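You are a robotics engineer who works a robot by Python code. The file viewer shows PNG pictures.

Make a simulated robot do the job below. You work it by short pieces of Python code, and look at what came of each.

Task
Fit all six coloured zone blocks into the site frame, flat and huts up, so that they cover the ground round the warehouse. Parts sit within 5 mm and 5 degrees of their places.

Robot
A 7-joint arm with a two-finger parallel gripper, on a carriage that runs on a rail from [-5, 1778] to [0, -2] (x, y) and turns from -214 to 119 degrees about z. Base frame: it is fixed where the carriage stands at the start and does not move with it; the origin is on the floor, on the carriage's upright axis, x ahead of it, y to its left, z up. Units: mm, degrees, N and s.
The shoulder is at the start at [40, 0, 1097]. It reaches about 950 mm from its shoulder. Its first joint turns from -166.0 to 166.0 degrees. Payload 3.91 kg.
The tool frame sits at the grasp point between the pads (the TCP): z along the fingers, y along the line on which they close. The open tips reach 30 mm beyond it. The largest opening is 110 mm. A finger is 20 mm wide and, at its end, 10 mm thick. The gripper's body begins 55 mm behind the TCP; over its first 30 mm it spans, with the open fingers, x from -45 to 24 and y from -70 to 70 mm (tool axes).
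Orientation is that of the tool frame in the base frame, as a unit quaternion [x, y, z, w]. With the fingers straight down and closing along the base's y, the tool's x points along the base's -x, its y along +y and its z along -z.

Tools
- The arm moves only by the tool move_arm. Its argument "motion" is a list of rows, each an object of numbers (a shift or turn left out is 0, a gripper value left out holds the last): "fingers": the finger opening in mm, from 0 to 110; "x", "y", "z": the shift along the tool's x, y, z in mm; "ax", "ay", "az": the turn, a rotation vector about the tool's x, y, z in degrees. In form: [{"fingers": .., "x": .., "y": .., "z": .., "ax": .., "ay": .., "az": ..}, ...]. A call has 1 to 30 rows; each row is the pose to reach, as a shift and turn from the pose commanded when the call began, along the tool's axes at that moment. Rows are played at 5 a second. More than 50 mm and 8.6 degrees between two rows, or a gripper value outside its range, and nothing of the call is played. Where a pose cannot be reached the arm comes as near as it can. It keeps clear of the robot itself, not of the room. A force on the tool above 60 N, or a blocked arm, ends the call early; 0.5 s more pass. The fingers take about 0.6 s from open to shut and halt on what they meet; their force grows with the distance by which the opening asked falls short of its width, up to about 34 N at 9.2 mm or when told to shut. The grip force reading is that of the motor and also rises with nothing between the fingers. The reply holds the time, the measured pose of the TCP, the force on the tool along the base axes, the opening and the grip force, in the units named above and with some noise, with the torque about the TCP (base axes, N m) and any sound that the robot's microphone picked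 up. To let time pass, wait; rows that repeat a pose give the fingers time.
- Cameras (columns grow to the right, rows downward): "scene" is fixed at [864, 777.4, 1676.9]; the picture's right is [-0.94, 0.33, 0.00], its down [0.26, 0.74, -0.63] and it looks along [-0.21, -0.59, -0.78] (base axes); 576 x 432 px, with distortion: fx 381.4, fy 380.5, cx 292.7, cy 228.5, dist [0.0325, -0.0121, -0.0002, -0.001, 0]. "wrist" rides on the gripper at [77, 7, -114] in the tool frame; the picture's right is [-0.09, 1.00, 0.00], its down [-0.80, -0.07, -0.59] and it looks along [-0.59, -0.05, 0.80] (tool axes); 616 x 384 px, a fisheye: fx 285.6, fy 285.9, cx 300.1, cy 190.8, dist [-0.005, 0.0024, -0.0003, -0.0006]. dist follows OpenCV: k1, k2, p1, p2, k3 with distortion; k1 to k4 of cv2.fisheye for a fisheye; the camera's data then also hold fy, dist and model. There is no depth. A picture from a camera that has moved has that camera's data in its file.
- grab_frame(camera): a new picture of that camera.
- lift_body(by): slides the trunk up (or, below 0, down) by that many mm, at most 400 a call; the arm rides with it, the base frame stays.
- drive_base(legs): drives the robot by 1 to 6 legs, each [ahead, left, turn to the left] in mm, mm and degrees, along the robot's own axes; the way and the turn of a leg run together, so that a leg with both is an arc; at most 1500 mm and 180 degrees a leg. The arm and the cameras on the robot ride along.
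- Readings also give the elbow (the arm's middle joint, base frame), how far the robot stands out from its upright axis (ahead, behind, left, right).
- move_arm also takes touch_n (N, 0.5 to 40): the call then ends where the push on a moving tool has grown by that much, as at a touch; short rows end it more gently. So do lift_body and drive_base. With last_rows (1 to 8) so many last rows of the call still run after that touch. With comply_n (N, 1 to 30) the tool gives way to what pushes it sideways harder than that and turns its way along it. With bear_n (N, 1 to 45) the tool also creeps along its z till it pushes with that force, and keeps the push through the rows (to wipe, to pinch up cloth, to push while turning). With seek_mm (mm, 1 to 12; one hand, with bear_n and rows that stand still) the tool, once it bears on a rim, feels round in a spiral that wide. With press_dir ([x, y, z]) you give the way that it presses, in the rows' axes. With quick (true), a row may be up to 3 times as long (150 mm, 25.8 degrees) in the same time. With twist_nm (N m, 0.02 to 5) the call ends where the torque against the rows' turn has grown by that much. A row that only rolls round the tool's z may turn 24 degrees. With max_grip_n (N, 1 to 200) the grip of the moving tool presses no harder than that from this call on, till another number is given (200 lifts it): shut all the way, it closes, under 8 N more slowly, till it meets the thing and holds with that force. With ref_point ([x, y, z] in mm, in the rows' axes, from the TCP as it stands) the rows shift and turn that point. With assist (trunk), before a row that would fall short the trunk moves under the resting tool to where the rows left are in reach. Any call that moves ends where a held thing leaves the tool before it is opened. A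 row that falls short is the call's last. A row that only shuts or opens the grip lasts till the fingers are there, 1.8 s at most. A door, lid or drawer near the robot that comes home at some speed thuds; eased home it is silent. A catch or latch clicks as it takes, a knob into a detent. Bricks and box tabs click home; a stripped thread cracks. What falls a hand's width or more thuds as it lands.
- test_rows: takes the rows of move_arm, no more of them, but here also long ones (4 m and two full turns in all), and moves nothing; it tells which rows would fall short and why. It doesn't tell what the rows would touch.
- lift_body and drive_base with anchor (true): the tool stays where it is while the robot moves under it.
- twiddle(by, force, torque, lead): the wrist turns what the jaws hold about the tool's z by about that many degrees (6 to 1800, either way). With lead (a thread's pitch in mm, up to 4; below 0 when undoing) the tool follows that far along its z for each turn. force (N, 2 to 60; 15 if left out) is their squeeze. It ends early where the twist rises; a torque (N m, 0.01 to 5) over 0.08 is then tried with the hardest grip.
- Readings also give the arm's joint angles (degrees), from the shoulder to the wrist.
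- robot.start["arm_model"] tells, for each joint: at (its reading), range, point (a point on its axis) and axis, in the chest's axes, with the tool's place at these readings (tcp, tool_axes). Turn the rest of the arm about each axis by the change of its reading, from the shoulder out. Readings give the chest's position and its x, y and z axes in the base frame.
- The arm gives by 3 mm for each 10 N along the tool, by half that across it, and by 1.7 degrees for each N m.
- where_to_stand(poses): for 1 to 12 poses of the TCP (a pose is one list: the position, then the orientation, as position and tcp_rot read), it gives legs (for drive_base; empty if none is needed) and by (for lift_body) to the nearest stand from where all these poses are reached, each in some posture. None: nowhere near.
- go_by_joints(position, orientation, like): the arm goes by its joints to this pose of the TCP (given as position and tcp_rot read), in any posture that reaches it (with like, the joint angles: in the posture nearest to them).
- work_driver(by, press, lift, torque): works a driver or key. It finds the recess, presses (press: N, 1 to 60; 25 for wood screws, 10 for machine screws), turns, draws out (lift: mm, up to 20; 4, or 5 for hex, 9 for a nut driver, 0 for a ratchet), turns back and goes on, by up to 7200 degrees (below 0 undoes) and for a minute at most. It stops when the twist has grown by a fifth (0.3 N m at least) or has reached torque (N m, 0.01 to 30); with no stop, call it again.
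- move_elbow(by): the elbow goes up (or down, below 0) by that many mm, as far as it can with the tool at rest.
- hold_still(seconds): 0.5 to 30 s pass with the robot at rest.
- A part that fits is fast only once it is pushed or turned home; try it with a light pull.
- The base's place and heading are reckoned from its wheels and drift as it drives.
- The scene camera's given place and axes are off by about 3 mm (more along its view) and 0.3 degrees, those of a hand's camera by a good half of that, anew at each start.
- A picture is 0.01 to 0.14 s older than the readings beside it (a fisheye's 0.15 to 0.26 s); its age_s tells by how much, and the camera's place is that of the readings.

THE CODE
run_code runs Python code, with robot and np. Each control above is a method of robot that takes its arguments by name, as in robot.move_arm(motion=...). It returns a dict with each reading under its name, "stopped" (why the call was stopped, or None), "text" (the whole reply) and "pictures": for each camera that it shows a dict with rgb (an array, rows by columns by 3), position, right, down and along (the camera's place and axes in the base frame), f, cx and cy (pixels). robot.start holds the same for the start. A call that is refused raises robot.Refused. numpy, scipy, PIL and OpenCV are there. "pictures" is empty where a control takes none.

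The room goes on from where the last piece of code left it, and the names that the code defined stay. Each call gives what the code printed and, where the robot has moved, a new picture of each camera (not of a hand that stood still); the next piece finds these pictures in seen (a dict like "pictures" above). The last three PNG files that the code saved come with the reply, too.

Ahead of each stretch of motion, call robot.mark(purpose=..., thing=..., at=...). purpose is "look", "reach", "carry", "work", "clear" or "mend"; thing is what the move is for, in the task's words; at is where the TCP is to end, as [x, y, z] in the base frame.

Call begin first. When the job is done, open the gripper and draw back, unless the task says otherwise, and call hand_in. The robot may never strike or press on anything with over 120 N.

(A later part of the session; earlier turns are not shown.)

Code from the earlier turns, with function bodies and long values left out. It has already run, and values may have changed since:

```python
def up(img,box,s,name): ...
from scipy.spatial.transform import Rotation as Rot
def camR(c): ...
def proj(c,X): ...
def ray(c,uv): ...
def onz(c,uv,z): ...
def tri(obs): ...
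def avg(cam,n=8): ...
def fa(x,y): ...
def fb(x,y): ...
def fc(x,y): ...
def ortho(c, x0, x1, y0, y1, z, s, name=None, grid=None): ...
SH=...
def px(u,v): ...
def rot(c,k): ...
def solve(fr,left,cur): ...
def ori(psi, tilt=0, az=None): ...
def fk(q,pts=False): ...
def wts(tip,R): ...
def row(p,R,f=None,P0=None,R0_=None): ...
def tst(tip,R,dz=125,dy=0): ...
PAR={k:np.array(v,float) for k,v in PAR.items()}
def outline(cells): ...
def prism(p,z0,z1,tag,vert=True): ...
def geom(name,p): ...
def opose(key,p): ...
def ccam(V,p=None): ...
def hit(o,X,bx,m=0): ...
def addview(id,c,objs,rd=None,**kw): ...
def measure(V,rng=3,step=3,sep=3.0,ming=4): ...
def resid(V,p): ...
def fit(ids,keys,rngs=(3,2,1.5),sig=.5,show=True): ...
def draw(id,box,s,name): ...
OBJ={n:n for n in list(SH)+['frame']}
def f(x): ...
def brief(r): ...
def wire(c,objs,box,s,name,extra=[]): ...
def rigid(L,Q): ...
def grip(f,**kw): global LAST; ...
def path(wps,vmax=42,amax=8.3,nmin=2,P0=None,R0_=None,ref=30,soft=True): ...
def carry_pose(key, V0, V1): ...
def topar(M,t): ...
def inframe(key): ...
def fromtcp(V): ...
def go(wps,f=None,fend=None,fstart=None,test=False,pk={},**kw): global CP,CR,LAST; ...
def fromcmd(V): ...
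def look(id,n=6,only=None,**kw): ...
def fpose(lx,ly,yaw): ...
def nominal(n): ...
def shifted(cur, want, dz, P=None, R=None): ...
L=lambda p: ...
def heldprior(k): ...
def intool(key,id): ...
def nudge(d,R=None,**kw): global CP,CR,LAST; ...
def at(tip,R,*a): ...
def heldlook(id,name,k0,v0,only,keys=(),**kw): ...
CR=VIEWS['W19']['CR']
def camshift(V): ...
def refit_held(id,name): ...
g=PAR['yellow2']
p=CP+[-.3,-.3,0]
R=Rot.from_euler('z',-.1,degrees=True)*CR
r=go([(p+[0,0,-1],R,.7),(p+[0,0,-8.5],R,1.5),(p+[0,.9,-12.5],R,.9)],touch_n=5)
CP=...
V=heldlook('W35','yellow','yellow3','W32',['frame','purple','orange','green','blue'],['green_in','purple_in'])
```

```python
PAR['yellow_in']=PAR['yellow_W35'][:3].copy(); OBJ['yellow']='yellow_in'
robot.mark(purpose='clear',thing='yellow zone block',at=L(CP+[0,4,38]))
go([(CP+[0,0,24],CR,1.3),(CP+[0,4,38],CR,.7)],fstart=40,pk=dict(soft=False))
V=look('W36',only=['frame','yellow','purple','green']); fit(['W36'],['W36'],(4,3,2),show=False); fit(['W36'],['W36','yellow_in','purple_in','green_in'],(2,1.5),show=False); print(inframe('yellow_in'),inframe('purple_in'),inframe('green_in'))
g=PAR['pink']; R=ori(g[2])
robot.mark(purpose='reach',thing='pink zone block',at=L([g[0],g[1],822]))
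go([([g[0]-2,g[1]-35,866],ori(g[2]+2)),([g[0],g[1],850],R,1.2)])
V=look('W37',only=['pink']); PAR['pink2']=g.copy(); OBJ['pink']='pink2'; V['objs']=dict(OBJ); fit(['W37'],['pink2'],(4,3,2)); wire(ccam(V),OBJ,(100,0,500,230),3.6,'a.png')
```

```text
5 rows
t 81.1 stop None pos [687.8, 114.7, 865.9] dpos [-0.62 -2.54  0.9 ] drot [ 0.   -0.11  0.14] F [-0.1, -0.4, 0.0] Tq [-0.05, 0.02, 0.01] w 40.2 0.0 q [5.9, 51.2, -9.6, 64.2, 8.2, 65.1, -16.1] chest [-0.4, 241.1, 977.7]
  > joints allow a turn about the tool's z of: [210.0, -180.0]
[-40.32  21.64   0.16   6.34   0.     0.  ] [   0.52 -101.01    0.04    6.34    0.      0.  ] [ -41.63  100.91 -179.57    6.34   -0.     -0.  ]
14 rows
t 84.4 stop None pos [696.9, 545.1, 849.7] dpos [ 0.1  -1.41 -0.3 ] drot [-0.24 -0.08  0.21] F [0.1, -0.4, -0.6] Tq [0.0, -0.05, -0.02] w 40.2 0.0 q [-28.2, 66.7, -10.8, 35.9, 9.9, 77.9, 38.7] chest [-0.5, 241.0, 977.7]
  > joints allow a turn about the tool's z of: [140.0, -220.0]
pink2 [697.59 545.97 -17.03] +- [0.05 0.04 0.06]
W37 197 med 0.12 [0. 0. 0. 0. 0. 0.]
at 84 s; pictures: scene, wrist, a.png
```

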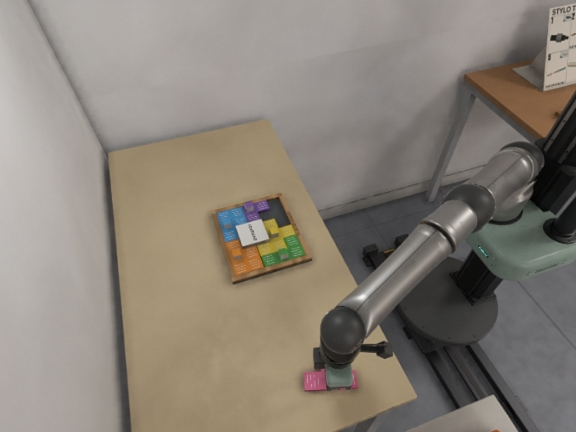

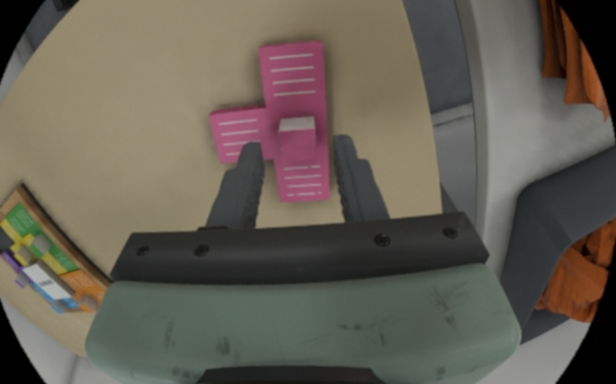

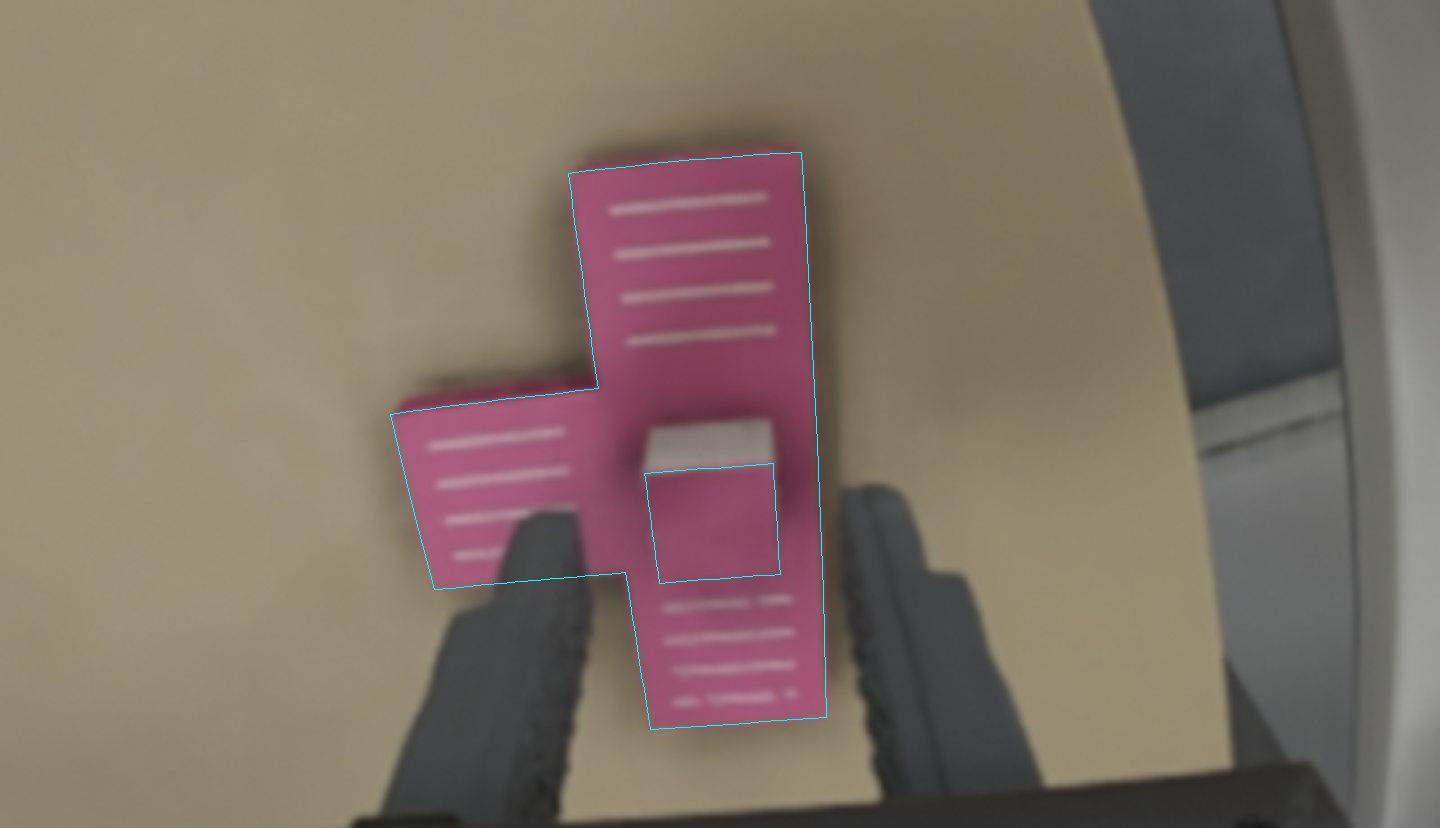

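```python
g=PAR['pink2']; R=ori(g[2])
r=go([([g[0],g[1]+.3,822],R)],fend=0,pk=dict(soft=False))
assert r and not r['stopped'] and 19<r['grip_width']<23
PAR['pink3']=g.copy(); OBJ['pink']='pink3'; V=look('W38',only=['pink','frame']); fit(['W38'],['W38','pink3'],(3,2,1.5)); print(intool('pink3','W38'))
p,R=shifted(PAR['pink3'],fpose(*(nominal('pink')+[-1.3,0,0])),0,P=V['P']+camshift(V)); p[2]=CP[2]
robot.mark(purpose='carry',thing='pink zone block',at=L(p+[0,0,6]))
r=go([(CP+[-2,-12,32],Rot.from_euler('z',4,degrees=True)*CR,1.3),((CP+p)/2+[0,0,62],Rot.from_euler('z',56,degrees=True)*CR),(p+[-3,6,55],R),(p+[0,0,19],R,3)])
V=heldlook('W39','pink','pink3','W38',['frame','purple','yellow','blue'],['purple_in','yellow_in']); refit_held('W39','pink'); draw('W39',(0,0,460,230),3.2,'a.png')
```

```text
4 rows
t 85.8 stop None pos [695.9, 543.4, 822.0] dpos [-1.69 -2.87  0.  ] drot [-0.24 -0.08  0.23] F [-0.2, 0.7, -0.1] Tq [0.0, 0.01, 0.03] w 20.8 33.8 q [-28.2, 68.0, -10.6, 37.8, 9.9, 74.7, 38.4] chest [-0.5, 241.1, 977.7]
  > joints allow a turn about the tool's z of: [140.0, -220.0]
pink3 [697.34 544.48 -16.45] +- [0.46 0.39 0.12]
W38 195 med 0.17 [-0.43 -0.12  0.09  0.01 -0.15 -0.03]
[-0.54 -0.02 43.48]
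20 rows
t 90.0 stop None pos [648.2, 27.5, 841.5] dpos [-0.14 -2.79  0.5 ] drot [ 0.08 -0.08 -0.08] F [0.3, 0.3, -0.9] Tq [-0.02, 0.02, 0.01] w 20.8 34.2 q [24.4, 50.2, 9.1, 70.2, -7.9, 60.3, -104.1] chest [-0.4, 241.1, 976.8]
  > joints allow a turn about the tool's z of: [310.0, -90.0]
purple_in [730.99 -10.39   0.85] +- [0.1  0.08 0.11]
yellow_in [689.62 112.62   0.34] +- [50. 50. 50.]
W39 465 med 0.21 [ 0.56 -0.28 -1.11  0.03 -0.05 -0.11]
held in frame [-82.3  -61.6   89.95  19.96  -0.09   0.1 ]
cam shift [-0.64 -0.83  0.73]
held resid 0.19924964569501652
purple_in [   0.66 -101.5     0.67]
yellow_in [-40.32  21.64   0.16]
refit [-82.27 -61.74  89.86  20.12  -0.21  -0.23]
at 90 s; pictures: scene, wrist, a.png
```

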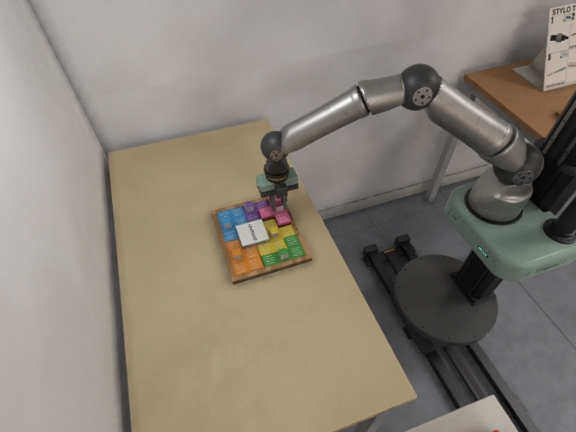

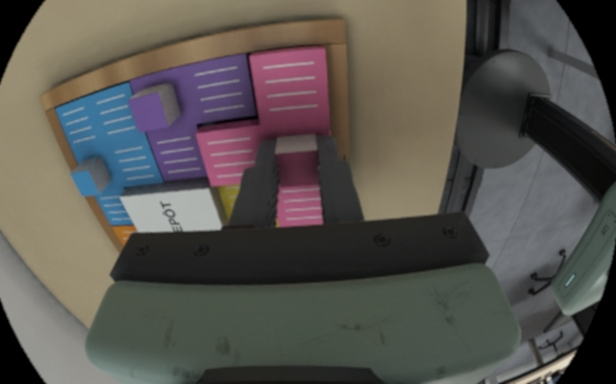

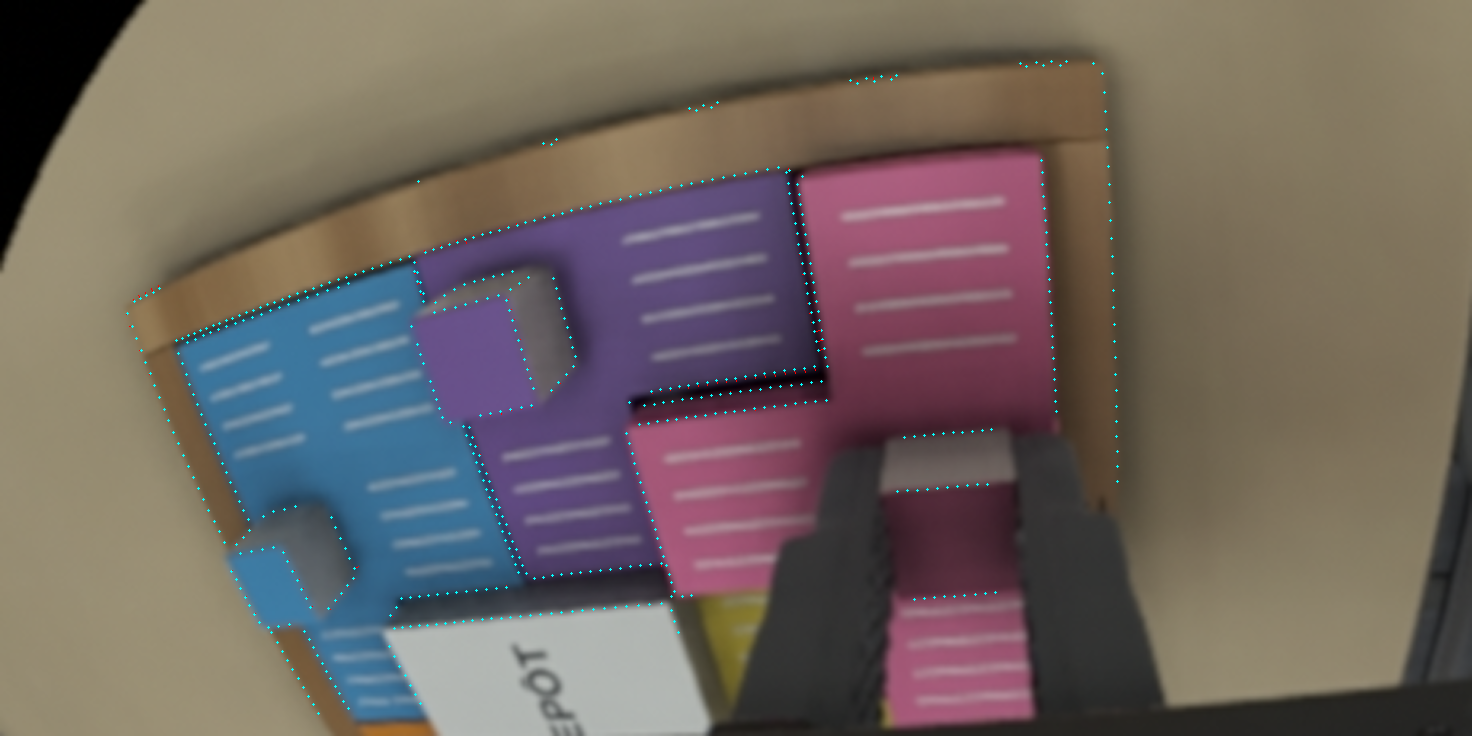

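```python
p,R=shifted(PAR['pink_W39'][:3],fpose(-80.3,-59.7,90),0)
r=go([(p+[0,0,-1.5],R,1)],touch_n=4,pk=dict(soft=False))
V=heldlook('W40','pink','pink_W39','W39',['frame','purple','yellow','blue']); e=inframe('pink_W40')
if not r['stopped'] and abs(e[0]+80.3)<1.2 and abs(e[1]+59.6)<1.6 and abs(e[2]-90)<.6:
    p=CP+[.6*(-80.3-e[0]),.6*(-59.7-e[1]),0]; R=Rot.from_euler('z',.4*(90-e[2]),degrees=True)*CR
    r=go([(p+[0,0,-.7],R,.7),(p+[0,0,6.2-e[3]],R,2)],touch_n=5)
    if r['stopped']: CP=np.array([p[0],p[1],r['position'][2]])
    V=heldlook('W41','pink','pink_W39','W39',['frame','purple','yellow','blue']); refit_held('W41','pink'); draw('W41',(0,0,460,230),3.2,'a.png')
```

```text
3 rows
t 91.0 stop None pos [649.2, 29.2, 838.1] dpos [-1.11 -3.14 -1.4 ] drot [ 0.08 -0.08 -0.23] F [-0.1, 0.1, -0.6] Tq [0.02, 0.02, 0.0] w 20.8 34.2 q [24.2, 50.4, 9.1, 70.0, -8.0, 60.2, -103.8] chest [-0.4, 241.1, 976.8]
  > joints allow a turn about the tool's z of: [310.0, -90.0]
W40 454 med 0.22 [ 0.65 -1.25 -1.29  0.12 -0.14  0.05]
held in frame [-80.59 -61.04  89.81  17.64  -0.3   -0.21]
cam shift [-0.82 -1.7   0.29]
held resid 0.1438530720770379
6 rows
t 92.5 stop None pos [650.5, 30.8, 827.9] dpos [ 0.02 -2.34 -0.16] drot [-0.   -0.    0.18] F [0.4, -0.3, -0.1] Tq [0.05, -0.03, 0.0] w 20.8 34.1 q [24.1, 51.3, 9.1, 70.1, -8.2, 59.2, -104.1] chest [-0.5, 241.1, 976.8]
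  > joints allow a turn about the tool's z of: [310.0, -90.0]
W41 510 med 0.22 [ 0.27 -0.45 -1.41  0.07 -0.13 -0.11]
held in frame [-79.63 -59.4   90.23   7.15  -0.27  -0.27]
cam shift [-0.37 -1.17  0.86]
held resid 0.2552414264065388
refit [-79.81 -59.25  90.26   7.05  -0.01  -0.19]
at 92 s; pictures: scene, wrist, a.png
```

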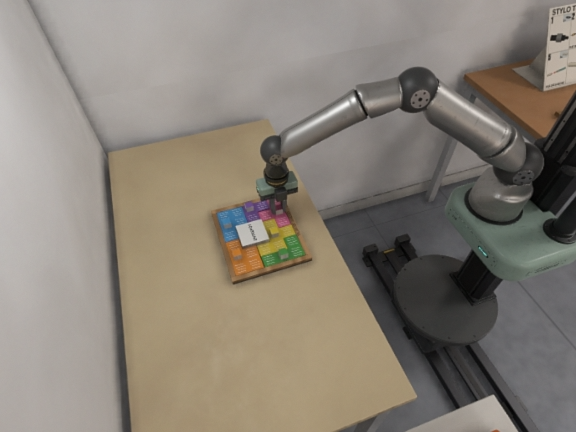

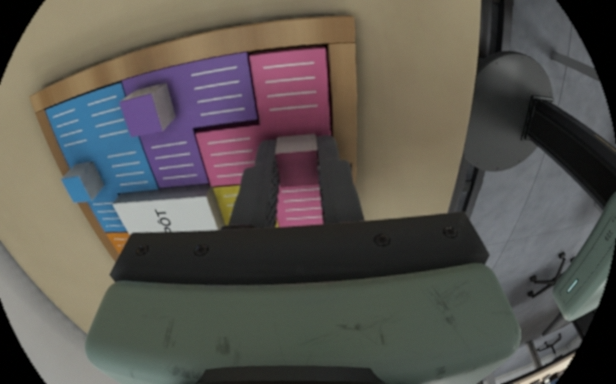

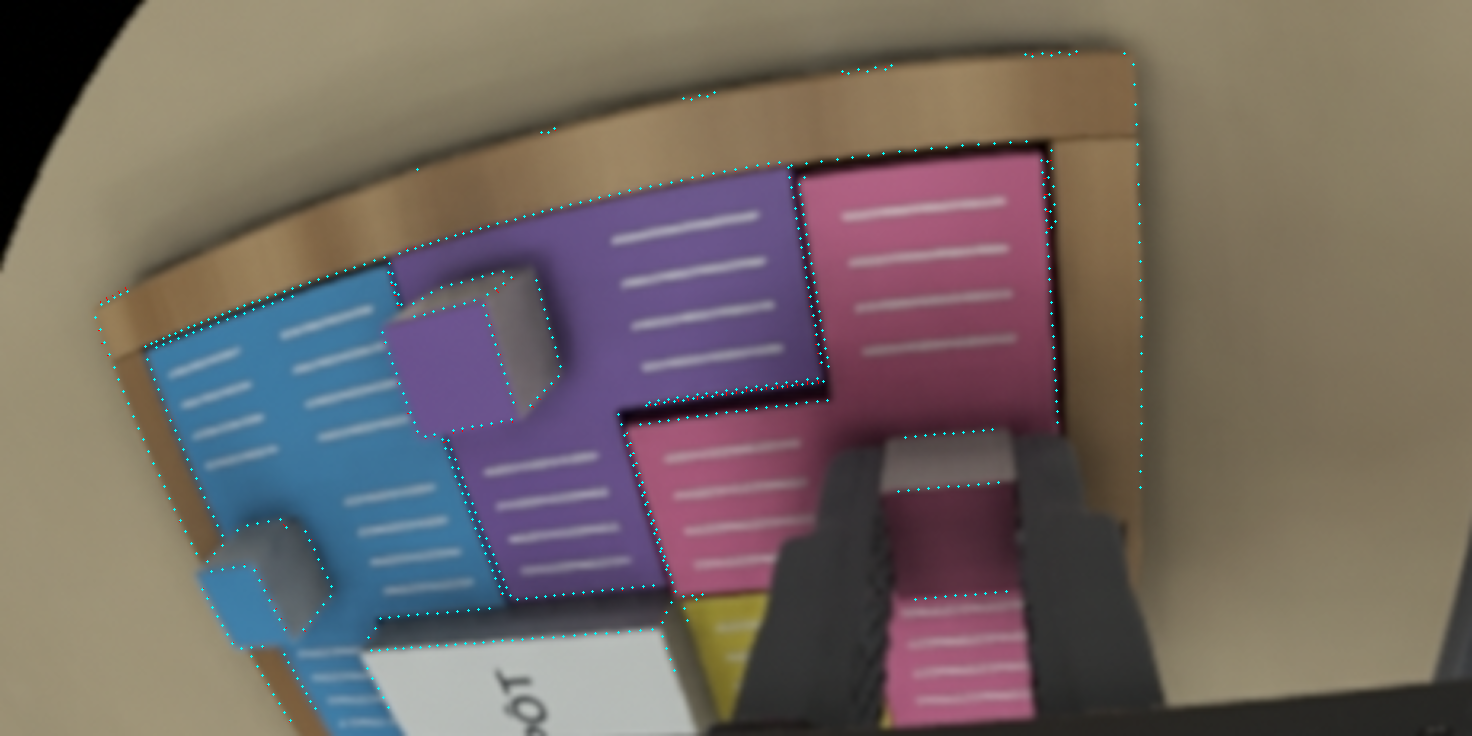

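```python
r=robot.move_arm(motion=[row(CP+[-.2,-.3,-.9],CR)]); CP=CP+[-.2,-.3,-.9]; LAST=r; brief(r)
PAR['pink_in']=PAR['pink_W41'][:3].copy(); OBJ['pink']='pink_in'
robot.mark(purpose='clear',thing='pink zone block',at=[690,15,1000])
go([(CP+[0,0,35],CR,1.5),([690,15,1000],CR)],fstart=42,f=None)
V=look('W42'); fit(['W42'],['W42'],(4,3,2),show=False)
IN=[n+'_in' for n in SH]
fit(['W42'],['W42']+IN,(2,1.5),show=False)
for n in SH:
    e=inframe(n+'_in')[:3]-nominal(n); e[2]=(e[2]+180)%360-180; print(n,e)
up(V['cam']['rgb'],(130,0,400,230),5,'a.png')
S5=avg('scene',10); up(S5['rgb'],(195,175,330,295),9,'b.png')
```

```text
t 92.9 stop None pos [649.9, 30.6, 828.6] dpos [-0.38 -2.24  1.44] drot [ 0.16 -0.16  0.1 ] F [-0.5, -0.9, 2.1] Tq [0.09, 0.0, 0.0] w 20.8 33.7 q [24.2, 51.2, 9.2, 70.3, -8.1, 59.1, -104.2] chest [-0.6, 241.1, 976.8]
  > joints allow a turn about the tool's z of: [310.0, -90.0]
9 rows
t 95.2 stop None pos [689.4, 12.6, 1001.7] dpos [-0.6 -2.4  1.7] drot [ 0.16 -0.16  0.1 ] F [0.2, 0.4, 0.2] Tq [0.03, 0.0, 0.0] w 41.9 0.0 q [22.6, 54.2, 10.0, 36.3, -7.9, 90.0, -106.6] chest [-0.5, 241.1, 976.8]
  > joints allow a turn about the tool's z of: [290.0, -70.0]
blue [0.75 0.5  0.  ]
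orange [ 0.97  0.15 -0.37]
pink [ 0.13  1.31 -0.34]
yellow [0.16 2.2  0.64]
purple [ 1.64 -1.31 -0.45]
green [-1.15  0.92  0.1 ]
at 95 s; pictures: scene, wrist, a.png, b.png
```

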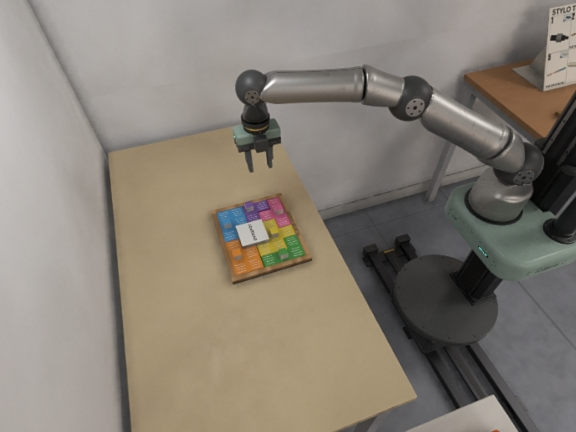

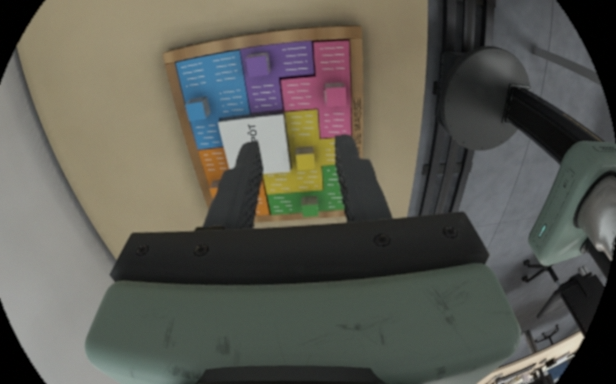

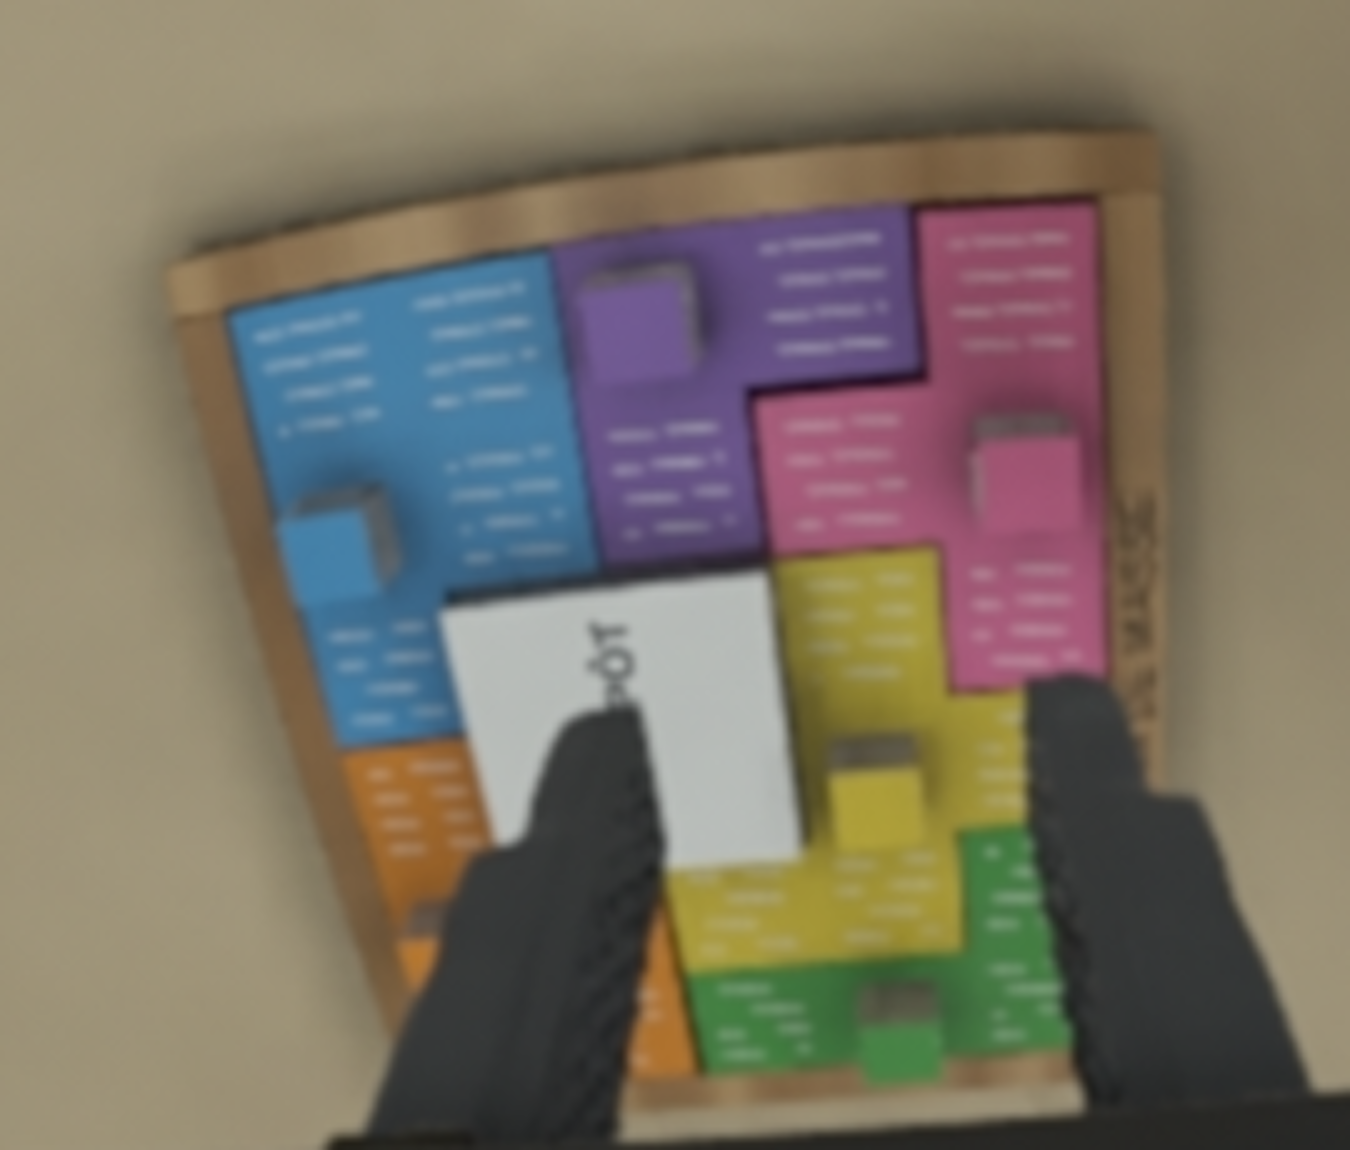

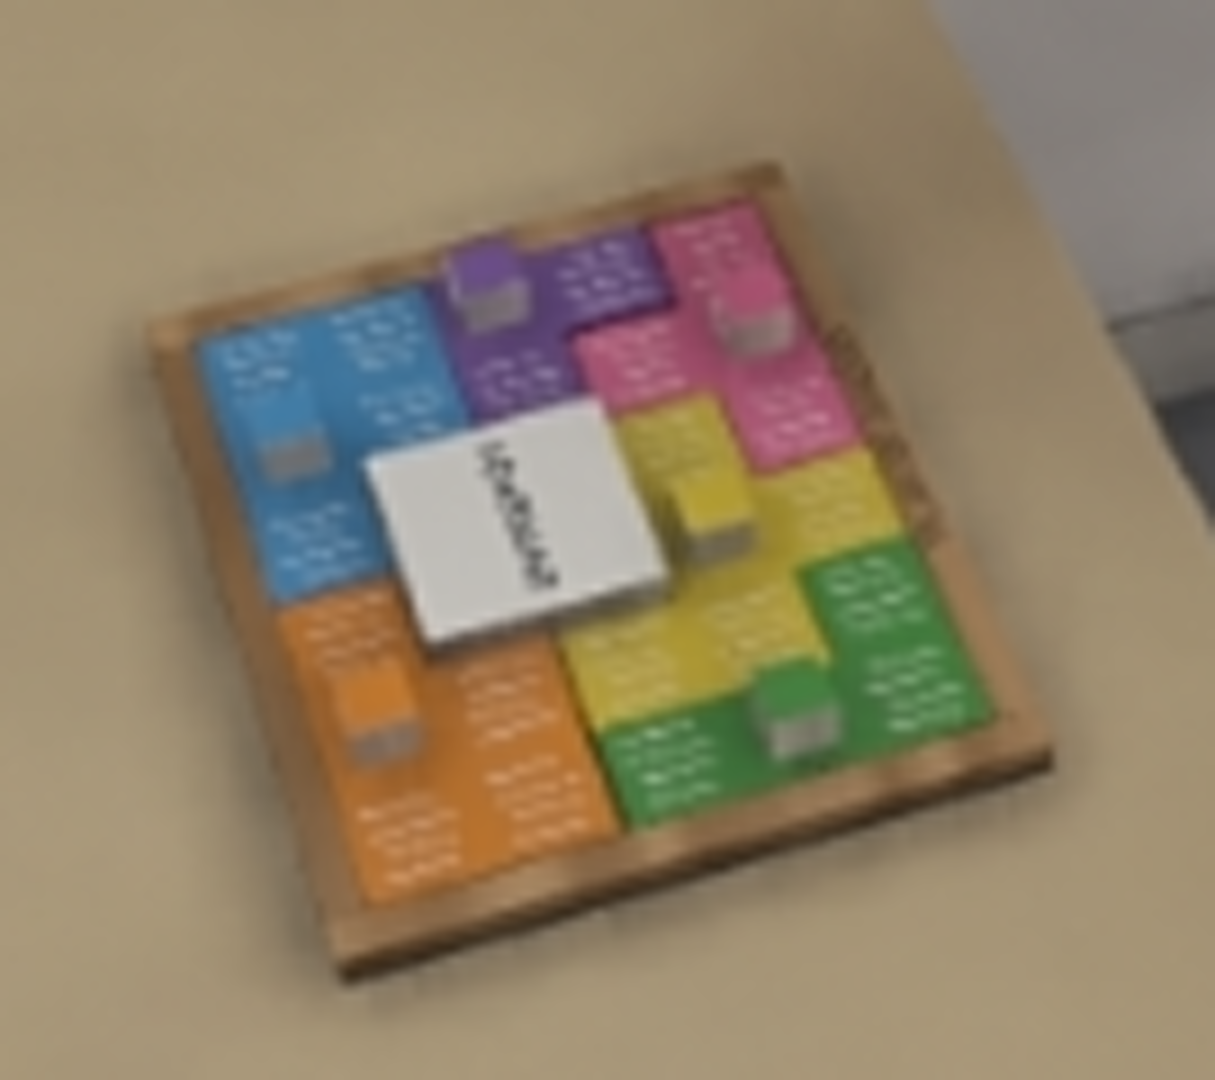

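Request:
hand_in()

```text
Handed in.
```

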